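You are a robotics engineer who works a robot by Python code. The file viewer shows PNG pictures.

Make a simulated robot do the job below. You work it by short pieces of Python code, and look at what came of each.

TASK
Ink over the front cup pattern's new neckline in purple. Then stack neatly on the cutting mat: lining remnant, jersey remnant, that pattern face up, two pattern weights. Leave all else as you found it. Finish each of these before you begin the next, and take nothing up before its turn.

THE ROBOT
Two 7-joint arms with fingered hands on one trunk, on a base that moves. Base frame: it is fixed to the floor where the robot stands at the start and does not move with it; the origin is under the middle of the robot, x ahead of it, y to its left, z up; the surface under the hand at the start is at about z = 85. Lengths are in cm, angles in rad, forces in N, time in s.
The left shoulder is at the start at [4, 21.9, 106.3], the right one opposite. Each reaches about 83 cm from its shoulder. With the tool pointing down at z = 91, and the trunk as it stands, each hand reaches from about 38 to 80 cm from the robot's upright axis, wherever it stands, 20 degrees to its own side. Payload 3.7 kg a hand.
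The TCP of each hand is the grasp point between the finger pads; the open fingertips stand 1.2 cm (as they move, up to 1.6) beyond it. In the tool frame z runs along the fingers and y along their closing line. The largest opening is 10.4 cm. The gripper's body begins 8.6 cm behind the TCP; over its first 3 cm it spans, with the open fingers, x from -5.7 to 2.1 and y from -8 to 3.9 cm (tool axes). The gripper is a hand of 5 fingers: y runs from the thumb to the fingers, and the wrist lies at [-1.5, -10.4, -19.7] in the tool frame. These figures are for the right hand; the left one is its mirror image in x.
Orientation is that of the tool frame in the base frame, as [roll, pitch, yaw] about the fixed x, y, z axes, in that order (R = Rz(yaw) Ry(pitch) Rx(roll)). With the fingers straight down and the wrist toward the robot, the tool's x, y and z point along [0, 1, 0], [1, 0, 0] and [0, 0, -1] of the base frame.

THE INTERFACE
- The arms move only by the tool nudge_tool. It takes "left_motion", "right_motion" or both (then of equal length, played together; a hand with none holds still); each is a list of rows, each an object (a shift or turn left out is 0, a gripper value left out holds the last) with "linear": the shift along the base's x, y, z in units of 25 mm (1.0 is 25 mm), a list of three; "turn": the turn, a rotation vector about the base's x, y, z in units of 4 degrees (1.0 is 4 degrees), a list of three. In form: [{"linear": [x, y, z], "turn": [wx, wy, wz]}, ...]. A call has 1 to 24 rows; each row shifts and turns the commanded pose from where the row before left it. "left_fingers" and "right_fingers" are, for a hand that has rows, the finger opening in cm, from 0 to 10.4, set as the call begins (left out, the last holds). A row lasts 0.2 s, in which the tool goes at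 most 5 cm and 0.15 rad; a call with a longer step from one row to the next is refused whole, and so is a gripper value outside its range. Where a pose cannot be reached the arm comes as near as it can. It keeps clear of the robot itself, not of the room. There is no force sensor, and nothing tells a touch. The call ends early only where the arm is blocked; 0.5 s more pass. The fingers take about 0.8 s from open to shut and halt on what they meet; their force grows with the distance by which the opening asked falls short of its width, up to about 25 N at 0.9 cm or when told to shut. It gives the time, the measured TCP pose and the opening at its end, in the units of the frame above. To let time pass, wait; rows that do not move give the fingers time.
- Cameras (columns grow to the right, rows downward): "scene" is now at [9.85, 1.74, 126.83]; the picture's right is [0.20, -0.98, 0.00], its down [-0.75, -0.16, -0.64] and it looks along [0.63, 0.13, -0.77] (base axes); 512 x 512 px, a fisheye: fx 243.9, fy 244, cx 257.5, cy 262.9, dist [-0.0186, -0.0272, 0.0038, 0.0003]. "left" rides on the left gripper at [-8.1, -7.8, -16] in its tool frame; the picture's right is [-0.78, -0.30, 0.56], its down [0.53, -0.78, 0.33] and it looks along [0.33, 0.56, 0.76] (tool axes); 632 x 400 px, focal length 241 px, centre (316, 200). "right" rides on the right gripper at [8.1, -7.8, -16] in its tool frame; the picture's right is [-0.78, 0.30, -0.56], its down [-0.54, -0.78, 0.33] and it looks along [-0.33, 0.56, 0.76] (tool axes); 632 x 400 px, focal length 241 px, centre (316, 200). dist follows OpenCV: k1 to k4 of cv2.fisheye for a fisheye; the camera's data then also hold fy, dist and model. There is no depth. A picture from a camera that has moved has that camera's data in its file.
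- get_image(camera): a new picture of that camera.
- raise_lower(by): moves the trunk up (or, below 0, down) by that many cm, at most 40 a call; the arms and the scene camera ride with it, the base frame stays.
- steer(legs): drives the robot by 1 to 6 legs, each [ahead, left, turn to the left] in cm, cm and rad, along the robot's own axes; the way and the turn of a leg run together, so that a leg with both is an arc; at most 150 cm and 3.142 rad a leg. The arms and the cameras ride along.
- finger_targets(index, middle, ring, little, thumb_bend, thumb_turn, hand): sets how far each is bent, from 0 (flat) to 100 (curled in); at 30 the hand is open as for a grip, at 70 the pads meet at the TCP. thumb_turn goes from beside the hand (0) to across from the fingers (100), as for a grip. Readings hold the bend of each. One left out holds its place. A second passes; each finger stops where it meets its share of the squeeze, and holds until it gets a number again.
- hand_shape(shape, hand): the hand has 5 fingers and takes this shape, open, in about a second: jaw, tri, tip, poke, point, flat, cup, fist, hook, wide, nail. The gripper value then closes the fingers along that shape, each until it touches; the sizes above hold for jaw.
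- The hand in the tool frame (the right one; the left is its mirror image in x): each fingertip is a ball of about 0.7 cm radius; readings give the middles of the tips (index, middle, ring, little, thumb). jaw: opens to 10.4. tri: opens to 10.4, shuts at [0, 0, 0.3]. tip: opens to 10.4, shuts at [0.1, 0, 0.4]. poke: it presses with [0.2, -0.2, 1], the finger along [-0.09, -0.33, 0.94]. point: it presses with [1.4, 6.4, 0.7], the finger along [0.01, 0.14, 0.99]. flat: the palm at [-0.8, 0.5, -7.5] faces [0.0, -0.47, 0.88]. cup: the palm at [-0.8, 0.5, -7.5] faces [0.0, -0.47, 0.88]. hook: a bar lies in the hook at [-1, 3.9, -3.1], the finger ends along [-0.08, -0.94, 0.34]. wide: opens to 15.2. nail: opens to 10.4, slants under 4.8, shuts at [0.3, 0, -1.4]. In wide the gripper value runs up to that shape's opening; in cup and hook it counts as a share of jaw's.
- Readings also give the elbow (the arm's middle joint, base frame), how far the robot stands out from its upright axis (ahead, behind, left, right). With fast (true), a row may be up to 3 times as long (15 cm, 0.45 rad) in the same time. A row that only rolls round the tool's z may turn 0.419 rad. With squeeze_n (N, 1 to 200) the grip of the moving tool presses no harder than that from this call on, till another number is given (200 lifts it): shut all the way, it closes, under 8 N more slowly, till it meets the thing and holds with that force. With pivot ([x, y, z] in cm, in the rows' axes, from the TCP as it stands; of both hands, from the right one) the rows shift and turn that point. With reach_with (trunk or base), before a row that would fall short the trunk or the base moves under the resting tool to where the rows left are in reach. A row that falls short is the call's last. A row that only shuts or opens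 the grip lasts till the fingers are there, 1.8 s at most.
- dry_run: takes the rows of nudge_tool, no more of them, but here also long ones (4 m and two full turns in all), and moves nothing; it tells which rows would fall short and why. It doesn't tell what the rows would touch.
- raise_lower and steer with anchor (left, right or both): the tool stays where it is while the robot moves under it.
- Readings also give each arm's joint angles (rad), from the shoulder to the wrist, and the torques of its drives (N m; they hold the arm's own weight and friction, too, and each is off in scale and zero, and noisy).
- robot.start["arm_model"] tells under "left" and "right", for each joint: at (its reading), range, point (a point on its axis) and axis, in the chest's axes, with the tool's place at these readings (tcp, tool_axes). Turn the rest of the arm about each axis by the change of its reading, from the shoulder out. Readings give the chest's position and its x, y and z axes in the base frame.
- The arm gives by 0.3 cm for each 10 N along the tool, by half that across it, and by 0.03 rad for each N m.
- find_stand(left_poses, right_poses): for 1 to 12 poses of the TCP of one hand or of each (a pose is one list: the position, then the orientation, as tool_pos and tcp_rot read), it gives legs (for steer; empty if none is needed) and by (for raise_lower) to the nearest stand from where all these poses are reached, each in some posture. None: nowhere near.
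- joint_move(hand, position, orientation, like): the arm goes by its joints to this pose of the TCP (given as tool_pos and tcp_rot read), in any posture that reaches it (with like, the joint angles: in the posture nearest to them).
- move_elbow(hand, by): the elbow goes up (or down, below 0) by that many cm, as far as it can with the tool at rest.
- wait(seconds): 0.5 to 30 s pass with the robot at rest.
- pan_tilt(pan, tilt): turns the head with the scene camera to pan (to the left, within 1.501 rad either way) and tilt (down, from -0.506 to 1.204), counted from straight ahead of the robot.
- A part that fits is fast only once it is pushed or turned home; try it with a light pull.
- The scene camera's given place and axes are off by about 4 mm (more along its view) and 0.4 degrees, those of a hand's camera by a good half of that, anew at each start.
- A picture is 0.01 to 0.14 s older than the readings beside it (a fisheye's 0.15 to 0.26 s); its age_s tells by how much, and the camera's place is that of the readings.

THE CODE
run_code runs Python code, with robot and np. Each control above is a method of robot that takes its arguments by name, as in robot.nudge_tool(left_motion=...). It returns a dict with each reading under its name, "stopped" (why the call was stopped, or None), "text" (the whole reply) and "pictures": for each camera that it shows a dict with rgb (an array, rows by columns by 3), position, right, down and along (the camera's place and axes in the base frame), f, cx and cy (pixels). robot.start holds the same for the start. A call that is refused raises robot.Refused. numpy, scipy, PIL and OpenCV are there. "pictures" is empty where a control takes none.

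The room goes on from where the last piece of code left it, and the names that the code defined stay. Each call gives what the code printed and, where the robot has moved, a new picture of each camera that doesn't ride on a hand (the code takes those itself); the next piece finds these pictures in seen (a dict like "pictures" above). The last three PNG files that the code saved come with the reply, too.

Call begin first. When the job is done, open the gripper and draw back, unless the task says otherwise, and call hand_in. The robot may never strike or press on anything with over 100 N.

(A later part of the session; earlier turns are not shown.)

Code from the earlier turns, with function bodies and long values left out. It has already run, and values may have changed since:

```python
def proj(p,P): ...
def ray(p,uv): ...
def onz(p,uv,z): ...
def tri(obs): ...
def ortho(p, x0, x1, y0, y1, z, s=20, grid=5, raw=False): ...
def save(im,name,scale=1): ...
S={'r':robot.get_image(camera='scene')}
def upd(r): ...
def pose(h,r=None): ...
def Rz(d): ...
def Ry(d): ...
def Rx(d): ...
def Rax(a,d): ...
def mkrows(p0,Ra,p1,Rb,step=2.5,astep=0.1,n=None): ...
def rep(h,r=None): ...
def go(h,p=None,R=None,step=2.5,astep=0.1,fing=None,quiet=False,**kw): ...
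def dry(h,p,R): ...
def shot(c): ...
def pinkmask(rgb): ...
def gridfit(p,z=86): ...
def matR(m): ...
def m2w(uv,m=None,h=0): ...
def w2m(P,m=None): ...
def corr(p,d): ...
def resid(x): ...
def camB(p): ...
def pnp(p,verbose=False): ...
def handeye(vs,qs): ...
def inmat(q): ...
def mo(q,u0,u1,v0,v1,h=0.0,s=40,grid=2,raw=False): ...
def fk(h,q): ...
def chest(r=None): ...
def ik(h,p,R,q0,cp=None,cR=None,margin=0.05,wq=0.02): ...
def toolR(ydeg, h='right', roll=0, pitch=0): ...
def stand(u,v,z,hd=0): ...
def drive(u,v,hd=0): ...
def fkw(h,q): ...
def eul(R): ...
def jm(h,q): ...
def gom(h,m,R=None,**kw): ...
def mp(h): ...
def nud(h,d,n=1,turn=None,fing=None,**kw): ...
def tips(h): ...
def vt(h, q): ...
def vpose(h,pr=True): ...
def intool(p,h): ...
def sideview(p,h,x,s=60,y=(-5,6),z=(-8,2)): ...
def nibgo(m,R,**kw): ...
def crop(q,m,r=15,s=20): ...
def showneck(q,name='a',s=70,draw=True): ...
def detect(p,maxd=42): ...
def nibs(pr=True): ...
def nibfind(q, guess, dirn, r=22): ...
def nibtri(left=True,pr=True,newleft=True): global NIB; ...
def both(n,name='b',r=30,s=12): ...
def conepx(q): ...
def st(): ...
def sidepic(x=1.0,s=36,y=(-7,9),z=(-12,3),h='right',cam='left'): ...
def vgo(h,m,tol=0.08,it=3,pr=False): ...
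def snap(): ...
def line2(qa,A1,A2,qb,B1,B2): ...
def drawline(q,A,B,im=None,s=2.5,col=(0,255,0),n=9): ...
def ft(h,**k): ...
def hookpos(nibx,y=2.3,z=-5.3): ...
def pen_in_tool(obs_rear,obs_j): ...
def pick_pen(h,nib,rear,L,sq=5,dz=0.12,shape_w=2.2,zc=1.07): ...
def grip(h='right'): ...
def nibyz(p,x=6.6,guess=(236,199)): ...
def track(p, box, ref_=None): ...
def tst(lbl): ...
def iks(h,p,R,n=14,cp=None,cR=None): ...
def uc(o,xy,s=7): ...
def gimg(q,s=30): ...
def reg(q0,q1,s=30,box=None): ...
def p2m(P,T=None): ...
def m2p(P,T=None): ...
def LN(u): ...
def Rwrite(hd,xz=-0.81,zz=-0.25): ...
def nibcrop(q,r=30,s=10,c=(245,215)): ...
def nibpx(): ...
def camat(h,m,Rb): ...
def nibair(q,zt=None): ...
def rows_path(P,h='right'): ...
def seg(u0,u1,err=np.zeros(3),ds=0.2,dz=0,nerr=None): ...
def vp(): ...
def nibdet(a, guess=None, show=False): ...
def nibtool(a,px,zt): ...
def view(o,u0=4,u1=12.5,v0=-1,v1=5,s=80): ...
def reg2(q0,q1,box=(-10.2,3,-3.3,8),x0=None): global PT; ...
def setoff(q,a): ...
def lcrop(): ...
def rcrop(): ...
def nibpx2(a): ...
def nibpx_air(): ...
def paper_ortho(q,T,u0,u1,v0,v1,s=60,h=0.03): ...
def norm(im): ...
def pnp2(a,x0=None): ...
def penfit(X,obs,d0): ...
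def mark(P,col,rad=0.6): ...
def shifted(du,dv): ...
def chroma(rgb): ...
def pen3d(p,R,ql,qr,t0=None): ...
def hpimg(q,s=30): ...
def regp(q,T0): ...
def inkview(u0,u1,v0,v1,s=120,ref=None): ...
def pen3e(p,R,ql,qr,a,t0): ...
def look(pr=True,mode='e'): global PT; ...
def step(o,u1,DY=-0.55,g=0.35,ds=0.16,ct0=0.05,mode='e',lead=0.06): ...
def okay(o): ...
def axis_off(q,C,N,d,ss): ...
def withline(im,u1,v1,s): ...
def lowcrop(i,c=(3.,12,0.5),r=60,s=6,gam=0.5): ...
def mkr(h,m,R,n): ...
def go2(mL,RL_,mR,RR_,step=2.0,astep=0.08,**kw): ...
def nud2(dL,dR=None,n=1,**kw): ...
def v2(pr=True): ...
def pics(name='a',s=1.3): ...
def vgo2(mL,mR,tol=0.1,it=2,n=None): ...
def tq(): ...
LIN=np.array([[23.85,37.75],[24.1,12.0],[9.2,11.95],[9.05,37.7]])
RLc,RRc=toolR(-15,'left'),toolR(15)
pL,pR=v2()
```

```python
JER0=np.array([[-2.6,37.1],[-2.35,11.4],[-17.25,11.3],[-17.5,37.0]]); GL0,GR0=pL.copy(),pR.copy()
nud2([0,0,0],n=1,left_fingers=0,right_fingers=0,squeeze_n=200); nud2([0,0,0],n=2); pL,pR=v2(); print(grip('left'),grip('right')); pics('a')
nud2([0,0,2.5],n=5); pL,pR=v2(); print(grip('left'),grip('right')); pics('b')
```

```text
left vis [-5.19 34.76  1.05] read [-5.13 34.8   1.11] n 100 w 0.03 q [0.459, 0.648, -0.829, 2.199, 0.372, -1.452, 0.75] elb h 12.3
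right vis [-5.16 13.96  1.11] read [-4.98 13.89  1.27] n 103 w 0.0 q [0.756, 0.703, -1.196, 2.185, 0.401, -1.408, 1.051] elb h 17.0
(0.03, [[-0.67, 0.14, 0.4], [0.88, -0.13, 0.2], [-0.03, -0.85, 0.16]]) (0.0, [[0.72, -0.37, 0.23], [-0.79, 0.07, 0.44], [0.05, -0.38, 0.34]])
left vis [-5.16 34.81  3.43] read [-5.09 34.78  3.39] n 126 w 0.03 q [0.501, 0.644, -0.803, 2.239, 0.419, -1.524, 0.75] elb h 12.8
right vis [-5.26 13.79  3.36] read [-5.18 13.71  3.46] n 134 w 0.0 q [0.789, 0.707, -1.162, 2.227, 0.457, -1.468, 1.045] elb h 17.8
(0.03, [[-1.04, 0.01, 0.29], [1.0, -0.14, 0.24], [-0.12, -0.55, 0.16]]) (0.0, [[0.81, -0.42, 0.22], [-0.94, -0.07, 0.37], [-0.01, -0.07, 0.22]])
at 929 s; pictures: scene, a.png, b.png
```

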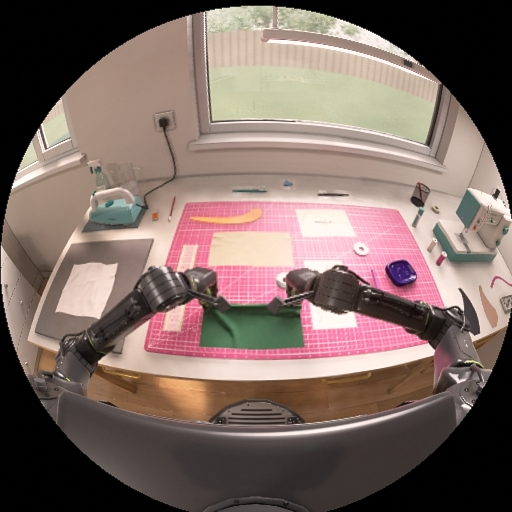

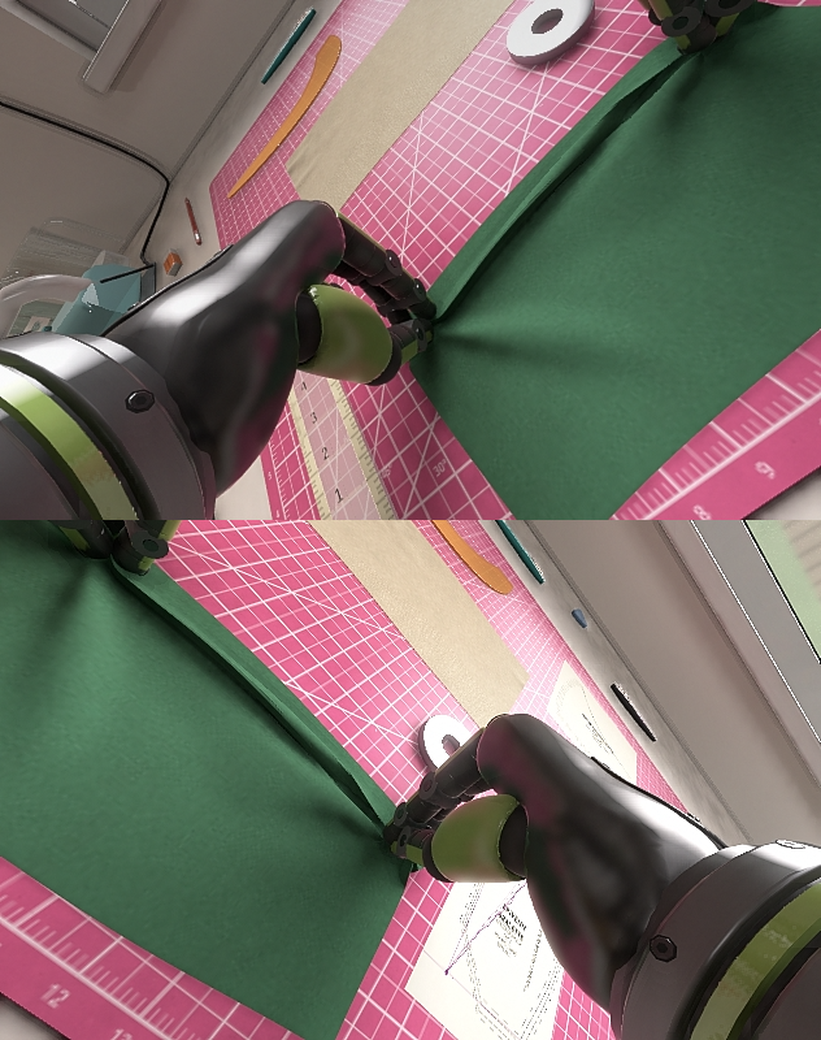

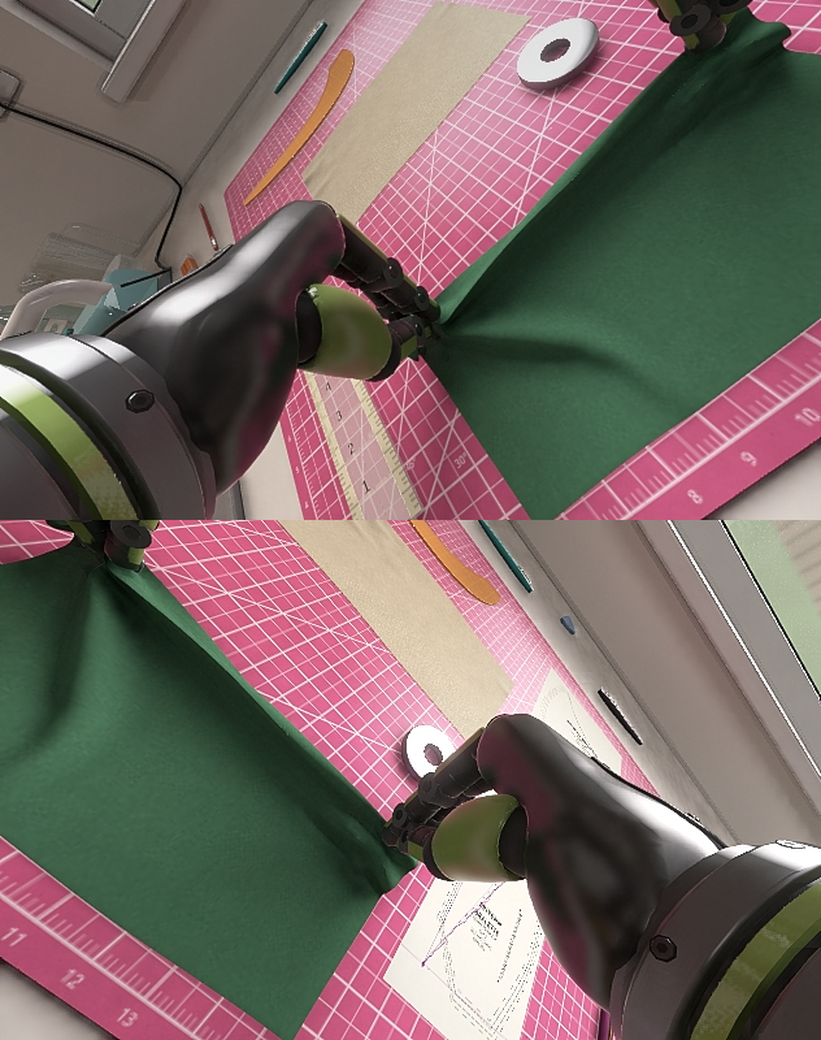

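```python
def zc(q,m,r=55,s=5,g=0.6):
    im,_=crop(q,m,r=r,s=s); return (255*(im/255.)**g).astype(np.uint8)
save(np.vstack([np.hstack([zc(S['qleft'],pL-[0,0,0.7]),zc(S['qright'],pL-[0,0,0.7])]),np.hstack([zc(S['qleft'],pR-[0,0,0.7]),zc(S['qright'],pR-[0,0,0.7])])]),'a')
```

```text
at 929 s; pictures: a.png
```

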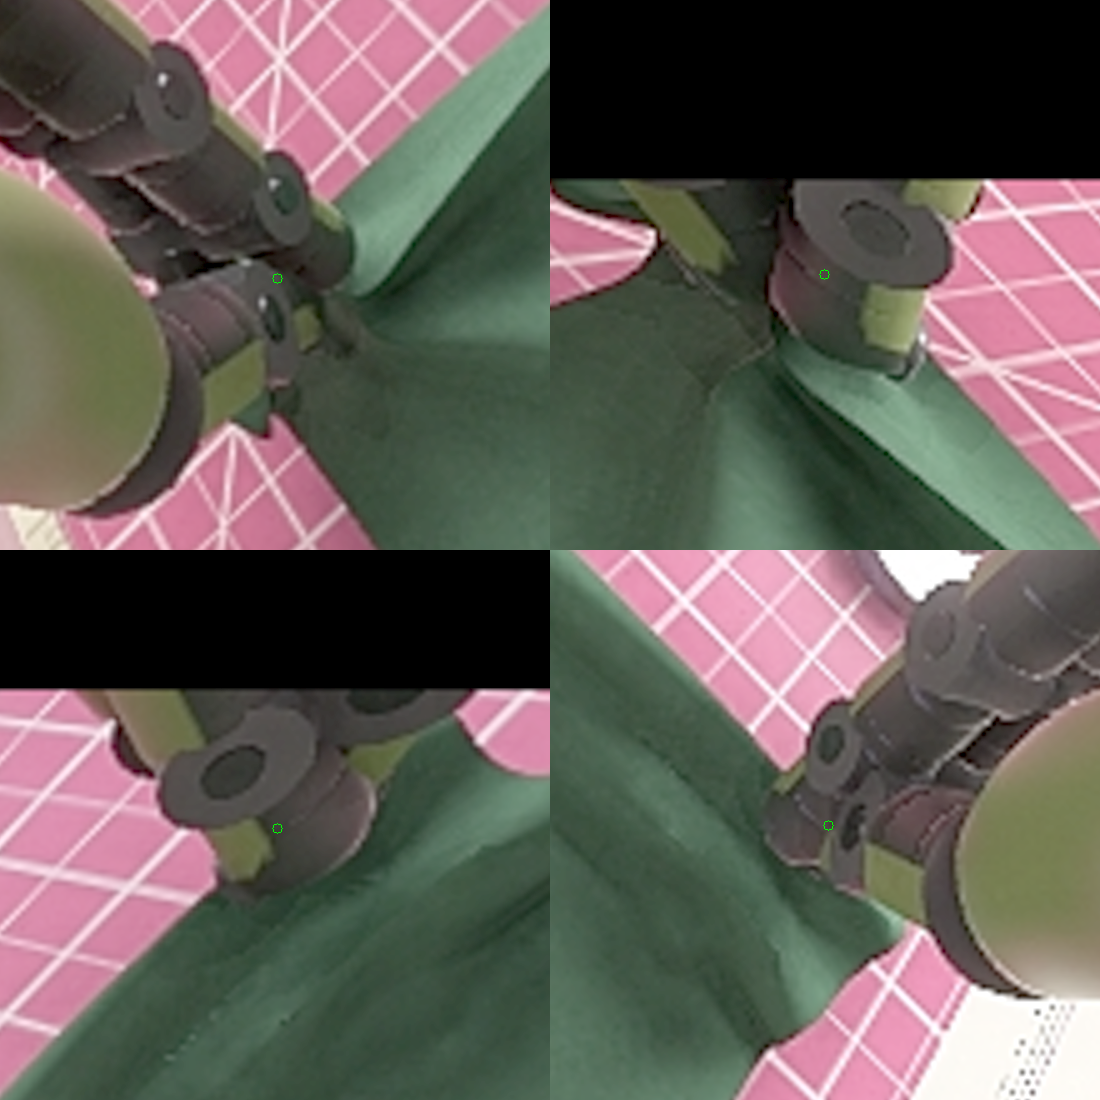

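```python
nud('right',[0,0,2],n=2)
nud('left',[0,0,-2.1],n=5)
upd(robot.hand_shape(shape='tip',hand='right'))
nud('right',[0,-2,0],n=2,fing=3.6)
pL,pR=v2(); pics('b'); save(np.hstack([mo(S['q'+h],-20,4,6,42,0.05,s=22,grid=2) for h in ('left','right')]),'a')
```

```text
left vis [-5.34 34.8   1.39] read [-5.34 34.81  1.5 ] n 100 w 0.03 q [0.457, 0.649, -0.822, 2.211, 0.375, -1.466, 0.75] elb h 12.3
right vis [-5.21 11.89  5.37] read [-5.01 11.82  5.39] n 149 w 4.85 q [0.808, 0.768, -1.11, 2.272, 0.532, -1.475, 1.018] elb h 19.5
at 934 s; pictures: scene, b.png, a.png
```

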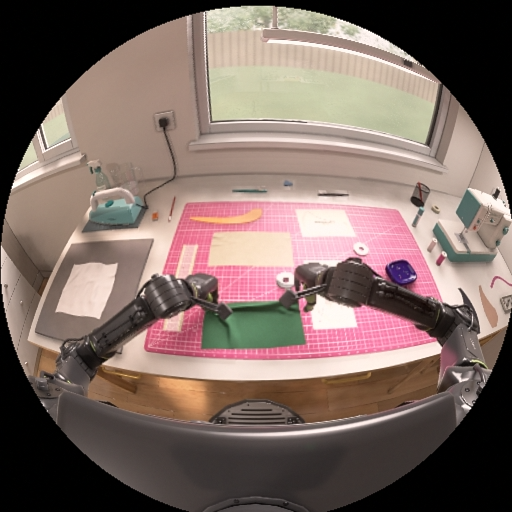

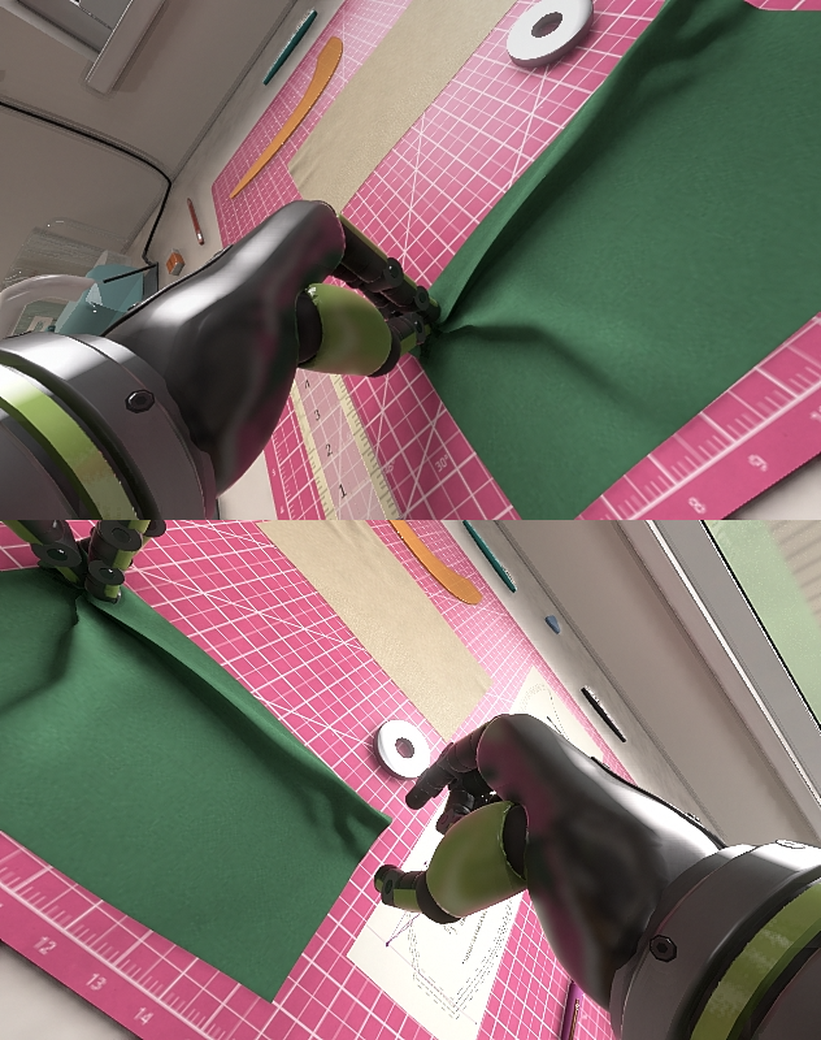

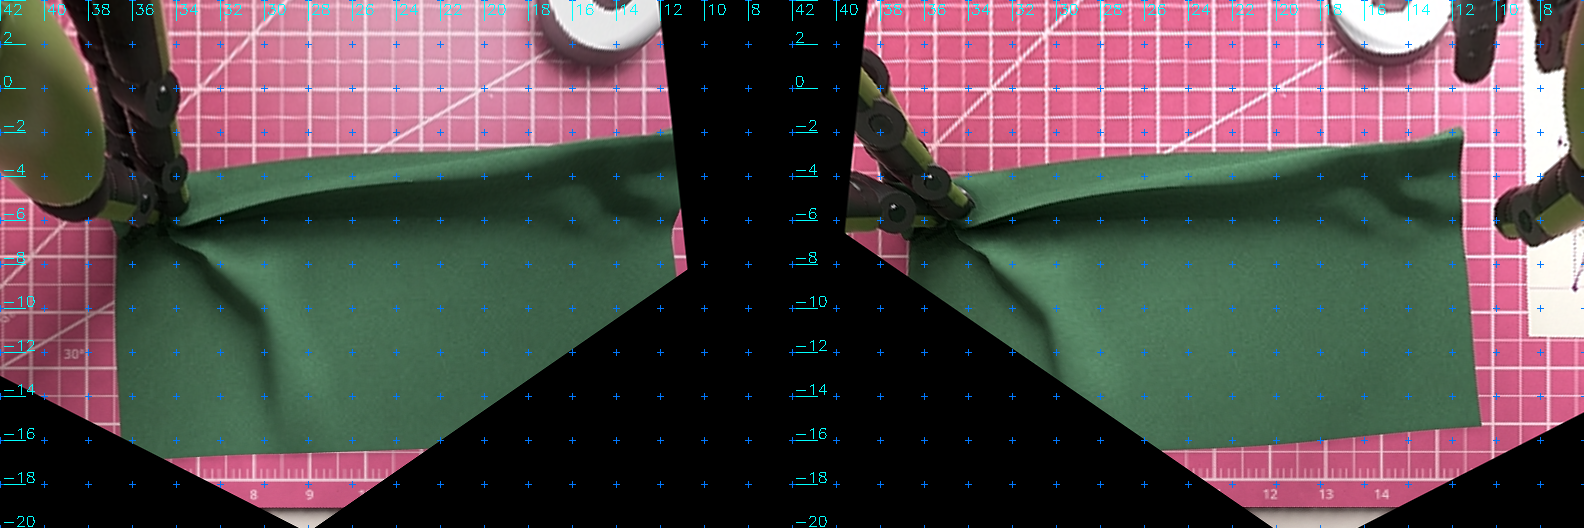

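```python
gom('right',[-4.2,13.9,3.0],RRc,step=1,quiet=True,fing=3.6)
p,R=vgo('right',[-4.3,13.8,1.7],it=1)
nud('right',[0,0,1.02-p[2]],n=3); p,R=vpose('right'); print(np.round((np.array(S['r']['right_fingertips'])@R.T+p)[[0,4]],2),tq())
vpose('left',False); i1=np.hstack([zc(S['qleft'],p-[0,0,0.7]),zc(S['qright'],p-[0,0,0.7])])
nud('right',[0,0,0],n=1,fing=0,squeeze_n=200); nud('right',[0,0,0],n=2); print(grip())
pL,pR=v2(False); i2=np.hstack([zc(S['qleft'],pR-[0,0,0.7]),zc(S['qright'],pR-[0,0,0.7])])
nud2([0,0,2.2],[0,0,2.5],n=5); pL,pR=v2(); print(grip('left'),grip('right')); pics('b')
i3=np.hstack([zc(S['qleft'],pR-[0,0,0.7]),zc(S['qright'],pR-[0,0,0.7])]); save(np.vstack([i1,i2,i3]),'a',0.7)
```

```text
vis [-4.35  13.683  1.571] n 116 read [-4.2  13.65  1.64] rot [-0.03 -0.05  0.14]
vis [-4.348 13.788  1.098] n 112 read [-4.3  13.85  1.14] rot [-0.04  0.01  0.13]
[[-1.8  14.43  0.75]
 [-6.93 13.15  0.85]] ([7.03, 4.15, 4.68, 5.23], [7.3, 0.91, 4.92, 0.64])
(0.0, [[0.18, 0.53, 0.39], [-0.87, -0.35, -5.15], [0.02, -0.9, 0.32]])
left vis [-5.29 34.87  3.64] read [-5.22 34.98  3.64] n 111 w 0.03 q [0.497, 0.644, -0.798, 2.246, 0.421, -1.529, 0.749] elb h 13.0
right vis [-4.25 13.73  3.5 ] read [-4.13 13.76  3.54] n 136 w 0.0 q [0.799, 0.696, -1.152, 2.194, 0.469, -1.459, 1.031] elb h 18.1
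(0.03, [[-1.04, 0.01, 0.29], [0.82, -0.08, 0.38], [-0.11, -0.44, 0.2]]) (0.0, [[0.18, 0.53, 0.39], [-0.92, -0.14, -5.73], [0.02, -0.9, 0.32]])
at 941 s; pictures: scene, b.png, a.png
```

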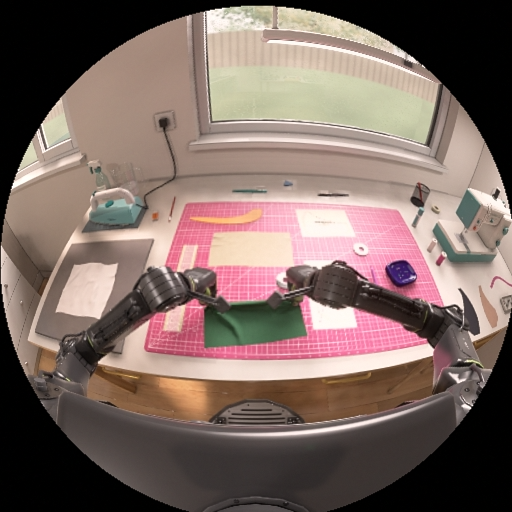

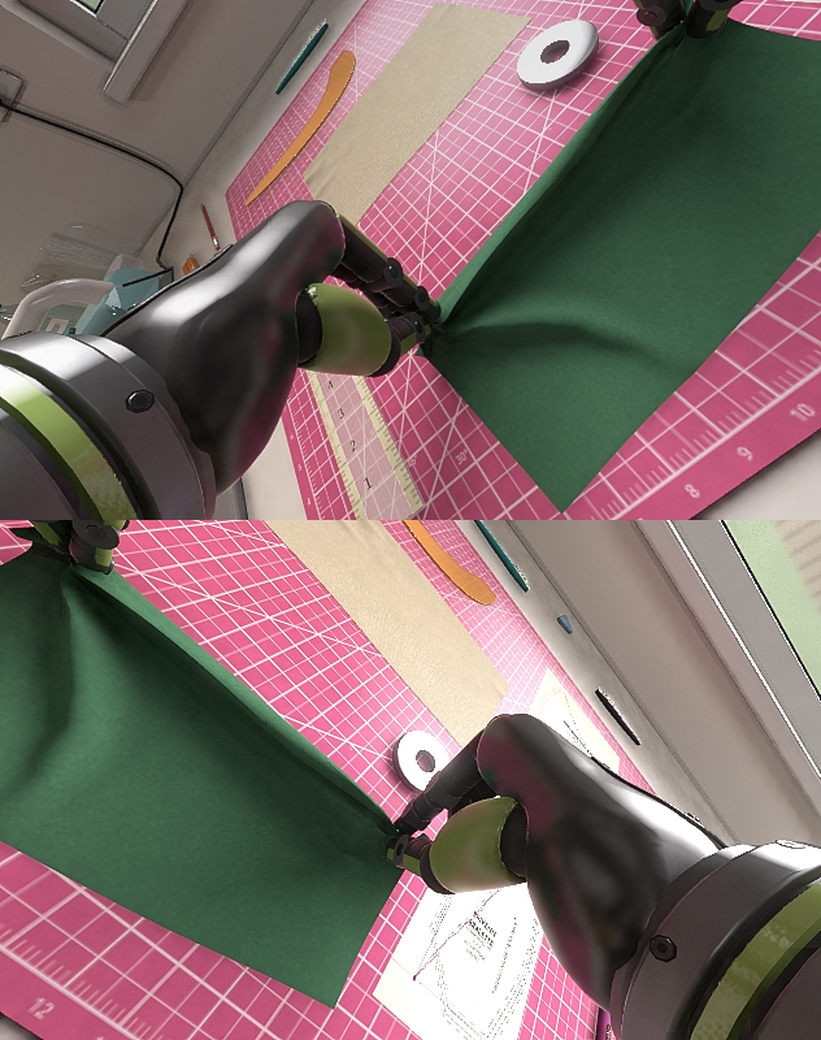

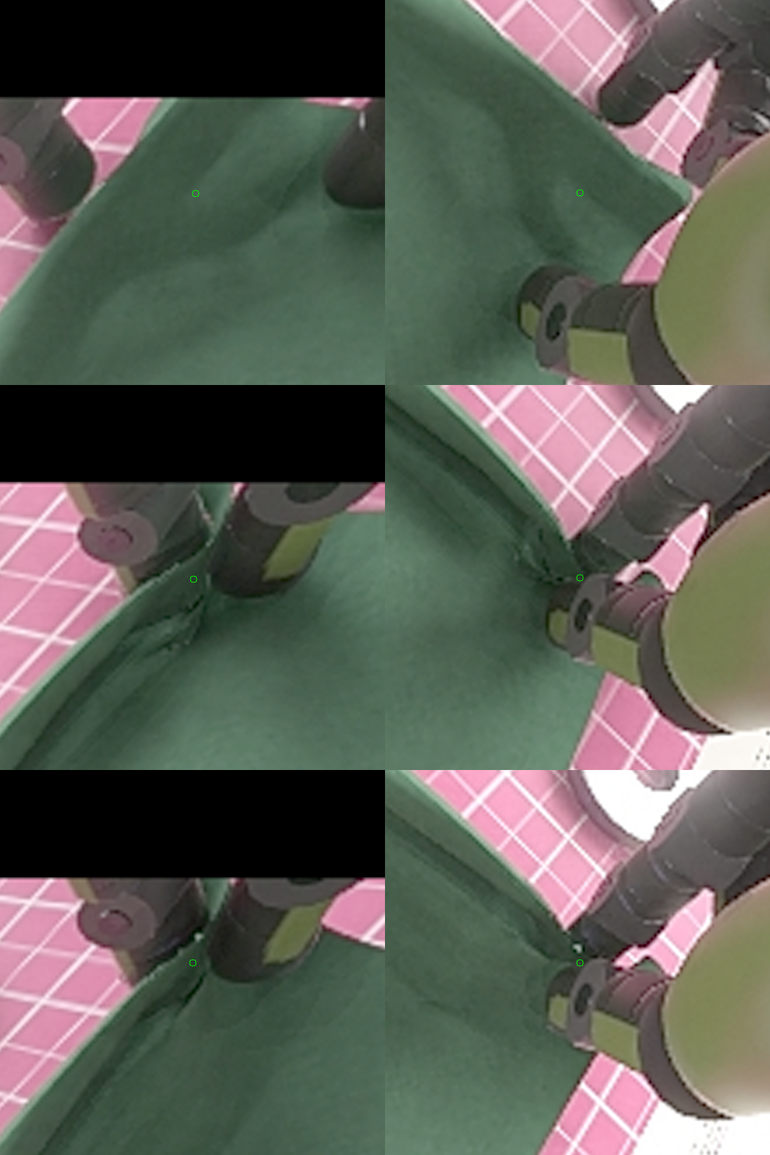

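```python
nud2([0.6,0,6],[-0.4,0,6.1],n=8); pL,pR=v2(); pics('a',1.0)
nud2([1,0,6],[1,0,6],n=8); upd(robot.wait(seconds=1)); pL,pR=v2(); pics('b'); sc=shot('scene'); save(sc['rgb'][180:400,130:380],'c',4)
```

```text
left vis [-4.62 34.84  9.59] read [-4.63 34.9   9.57] n 120 w 0.03 q [0.634, 0.604, -0.731, 2.29, 0.552, -1.702, 0.747] elb h 14.5
right vis [-4.68 13.59  9.71] read [-4.58 13.58  9.75] n 145 w 0.0 q [0.92, 0.689, -1.079, 2.281, 0.627, -1.609, 1.042] elb h 20.5
left vis [-3.72 34.82 15.54] read [-3.77 34.83 15.58] n 235 w 0.03 q [0.843, 0.595, -0.721, 2.279, 0.728, -1.819, 0.803] elb h 18.3
right vis [-3.6  13.67 15.66] read [-3.5  13.71 15.68] n 214 w 0.0 q [1.054, 0.644, -0.983, 2.262, 0.791, -1.726, 1.019] elb h 23.0
at 951 s; pictures: scene, a.png, b.png, c.png
```

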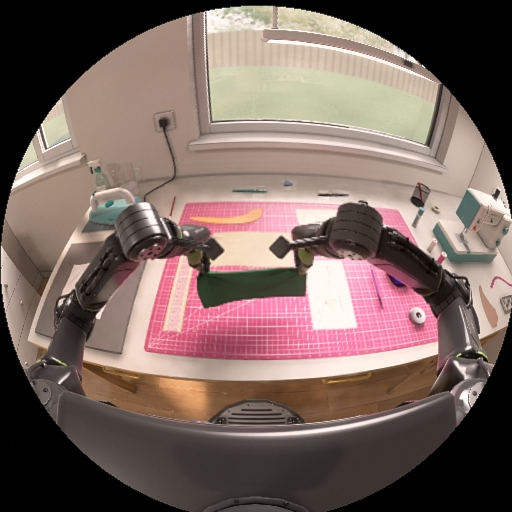

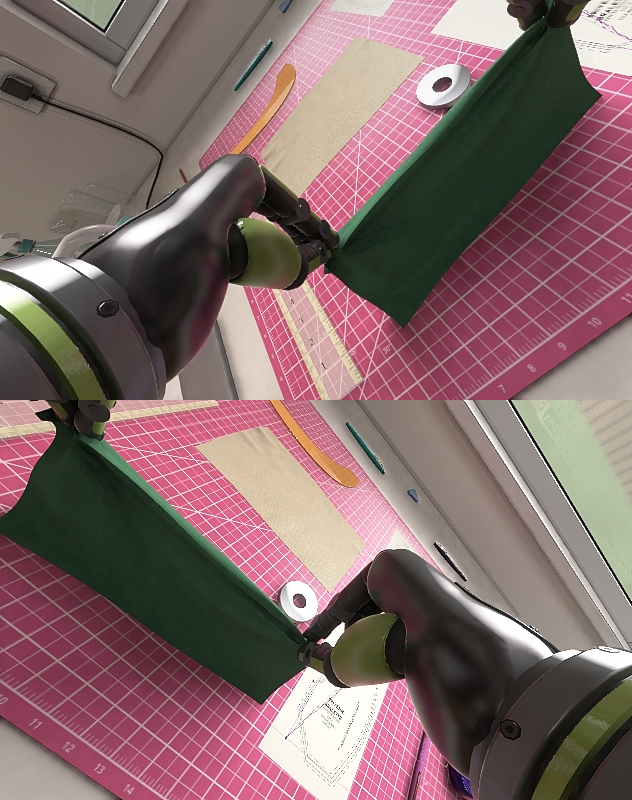

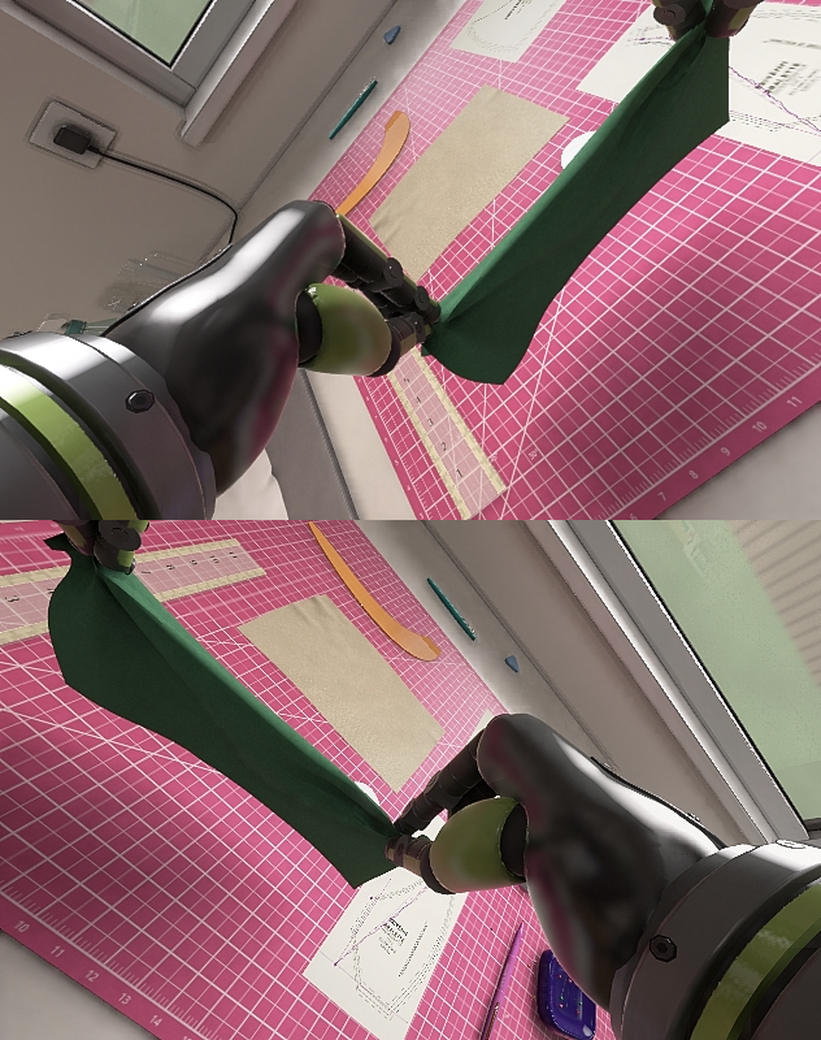

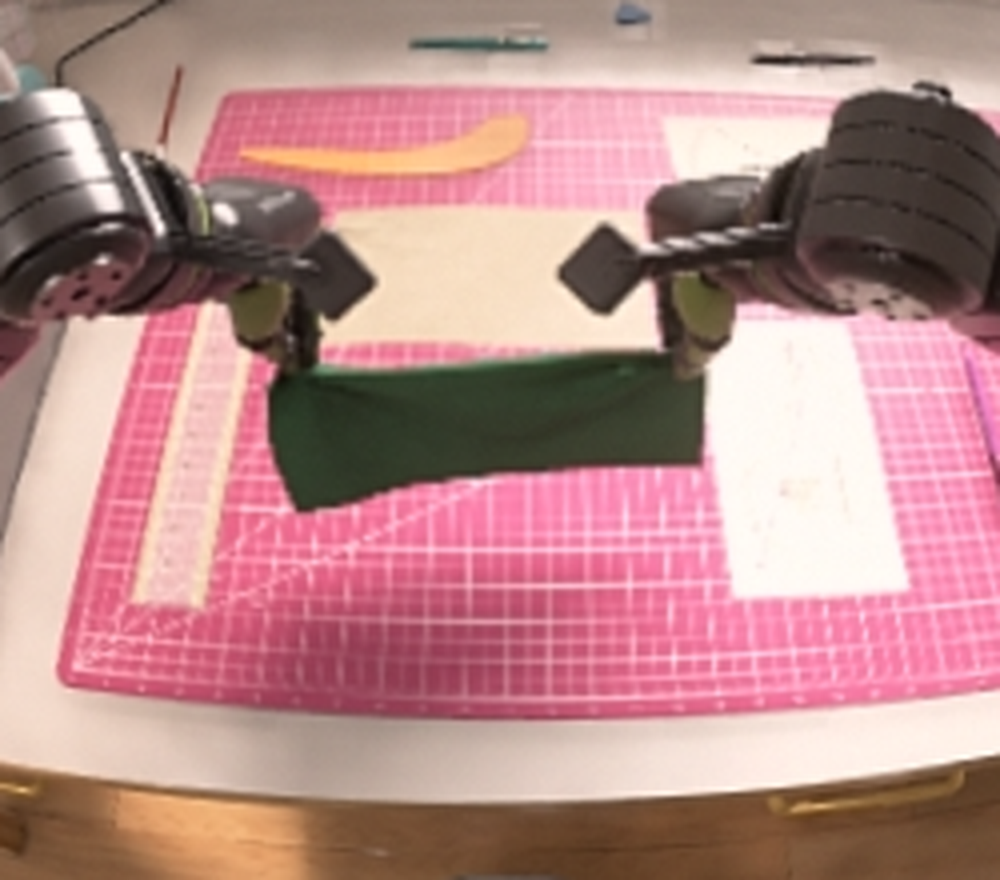

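```python
pL,pR=v2(); pics('a',1.4)
sc=shot('scene'); save(sc['rgb'],'b',2)
```

```text
left vis [-3.72 34.82 15.54] read [-3.77 34.83 15.58] n 233 w 0.03 q [0.843, 0.595, -0.721, 2.279, 0.728, -1.819, 0.803] elb h 18.3
right vis [-3.6  13.67 15.66] read [-3.5  13.71 15.68] n 230 w 0.0 q [1.054, 0.644, -0.983, 2.262, 0.791, -1.726, 1.019] elb h 23.0
at 959 s; pictures: a.png, b.png
```

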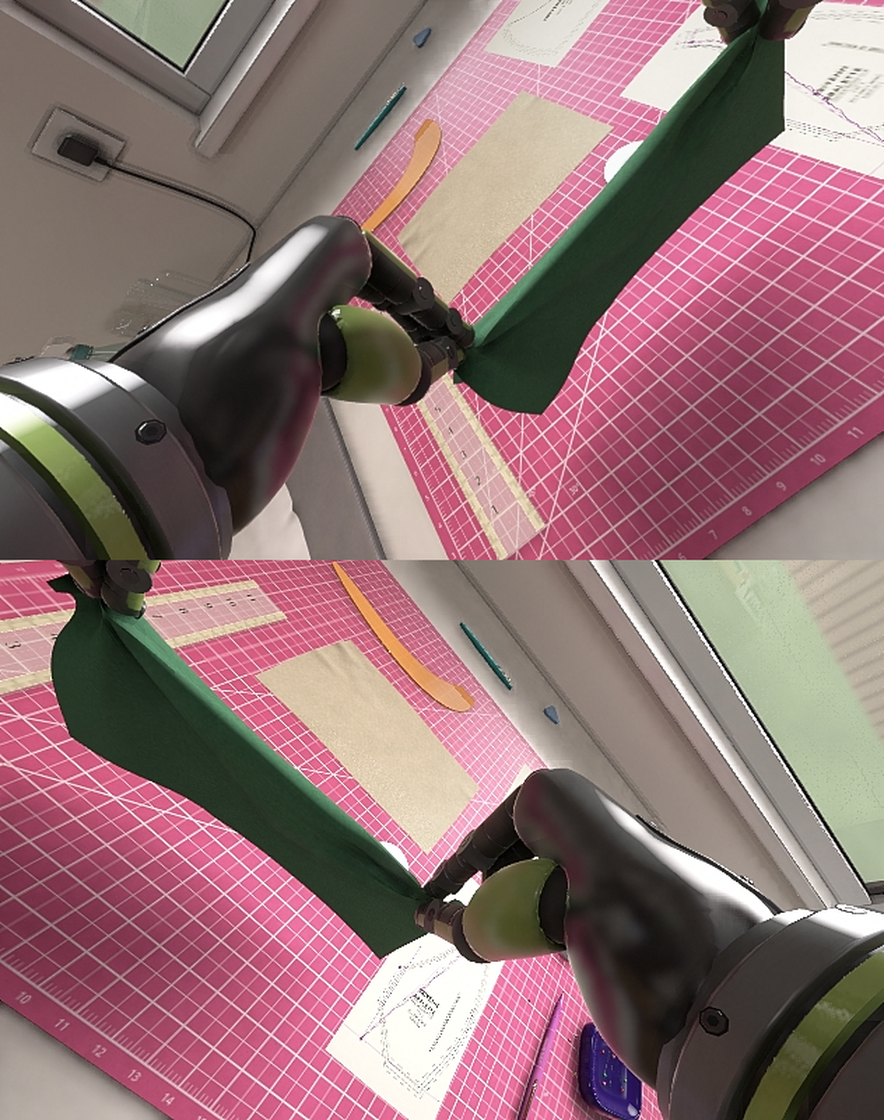

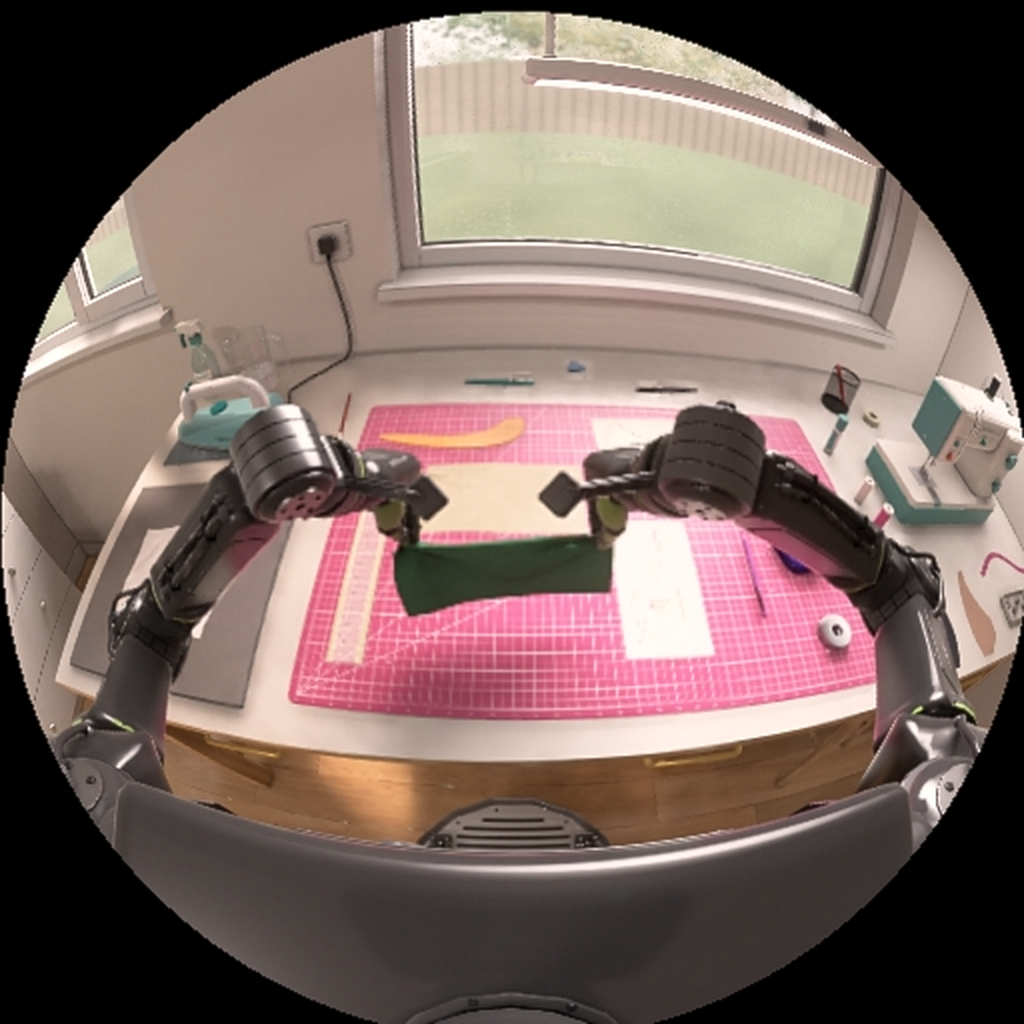

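```python
def T2(a,b,s=1.4):
    a=(np.array(a,float)+0.5)/s-0.5; b=(np.array(b,float)-[0,400*s]+0.5)/s-0.5
    X,e=tri([(inmat(S['qleft']),a),(inmat(S['qright']),b)]); print(np.round(X,2),e); return X
T2((543,413),(72,736)); T2((784,131),(381,960))
print(LIN)
```

```text
[-7.26 35.94  3.81] [array([-0.2, -0.3]), array([-0.4,  0.2])]
[-4.56 10.53  4.56] [array([0.5, 0.2]), array([ 0.3, -0.3])]
[[23.85 37.75]
 [24.1  12.  ]
 [ 9.2  11.95]
 [ 9.05 37.7 ]]
at 959 s; pictures: none, as the robot has not moved
```

```python
r=nud2([14.0,1.3,0],n=20); upd(robot.wait(seconds=1))
v2(); pics('a',1.4)
```

```text
left vis [10.32 36.07 15.55] read [10.42 36.21 15.56] n 202 w 0.03 q [1.0, 0.482, -0.731, 1.723, 0.724, -1.573, 0.501] elb h 20.9
right vis [10.39 15.06 15.69] read [10.59 14.99 15.7 ] n 206 w 0.0 q [1.173, 0.476, -1.004, 1.695, 0.789, -1.492, 0.726] elb h 25.1
at 971 s; pictures: scene, a.png
```

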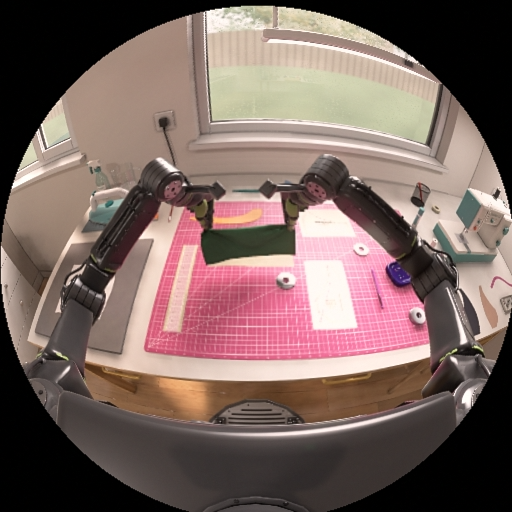

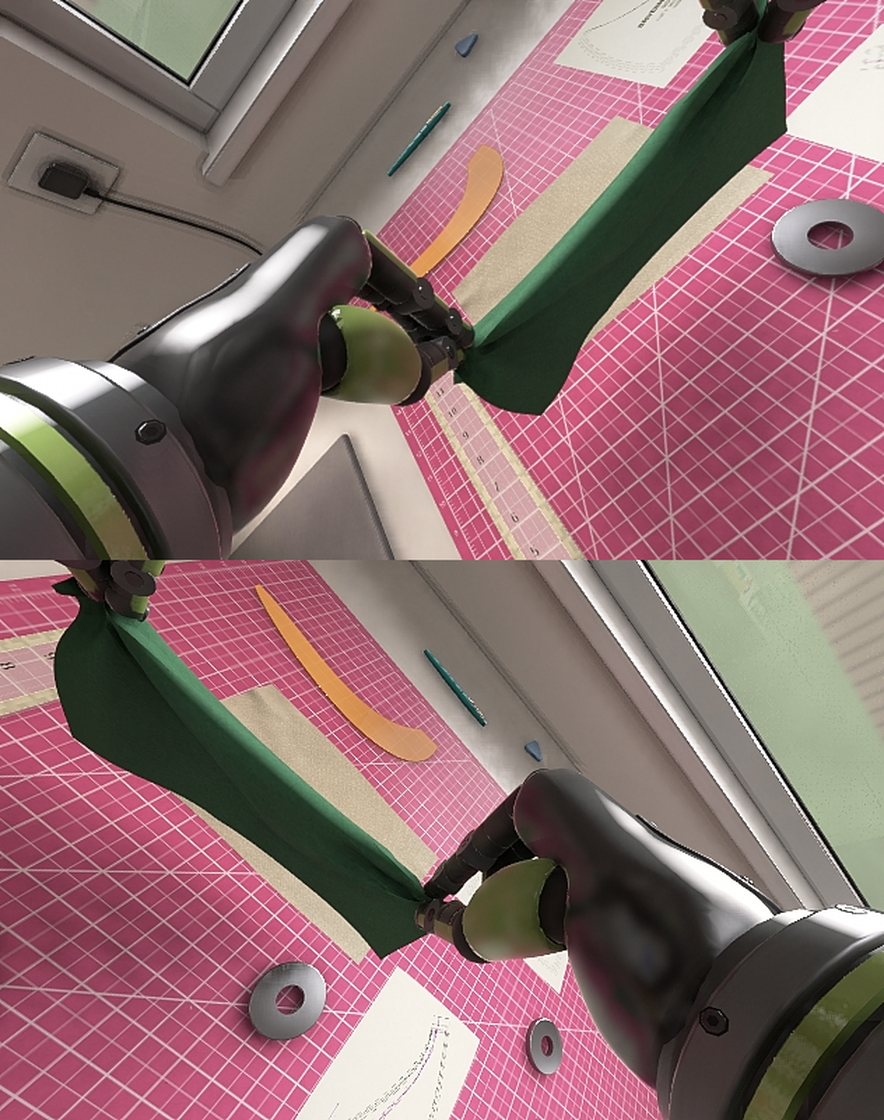

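```python
r=nud2([-0.3,0,-3.6],n=8); r=nud2([0.8,0,-1.4],n=5)
v2(); pics('a',1.4)
```

```text
left vis [10.86 36.08 10.59] read [10.84 36.19 10.57] n 135 w 0.03 q [0.913, 0.485, -0.759, 1.684, 0.665, -1.457, 0.485] elb h 18.6
right vis [10.87 14.92 10.7 ] read [10.96 14.95 10.67] n 161 w 0.0 q [1.084, 0.482, -1.035, 1.662, 0.719, -1.391, 0.719] elb h 22.4
at 982 s; pictures: scene, a.png
```

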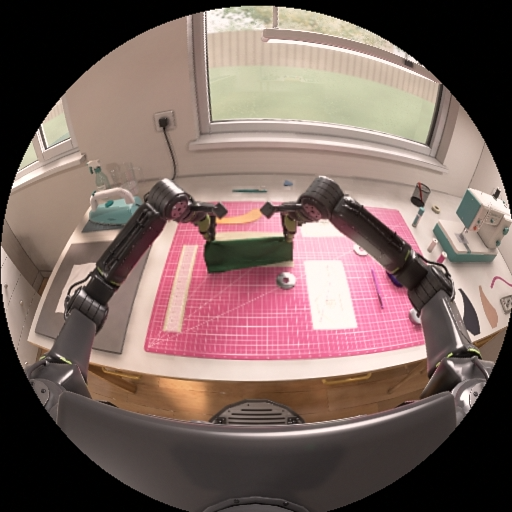

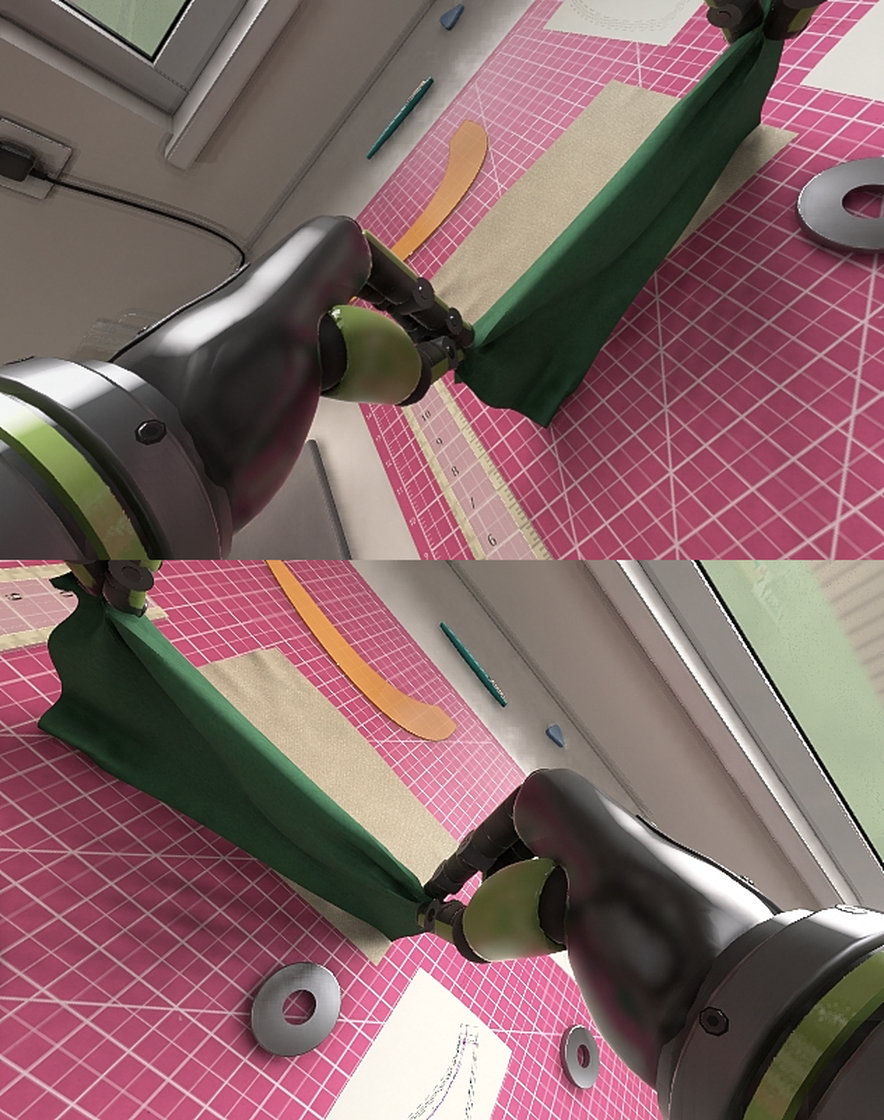

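```python
T2((547,427),(38,725)); T2((760,124),(391,942))
save(np.hstack([zc(S['qleft'],(10,13,1),r=60,s=6),zc(S['qright'],(10,13,1),r=60,s=6)]),'a')
save(np.hstack([zc(S['qleft'],(7,36,1),r=60,s=6),zc(S['qright'],(7,36,1),r=60,s=6)]),'b')
```

```text
[ 6.   37.04  1.05] [array([-0.2, -0.3]), array([-0.4,  0.2])]
[11.34 12.15  0.13] [array([0.2, 0.1]), array([ 0.1, -0.2])]
at 982 s; pictures: a.png, b.png
```

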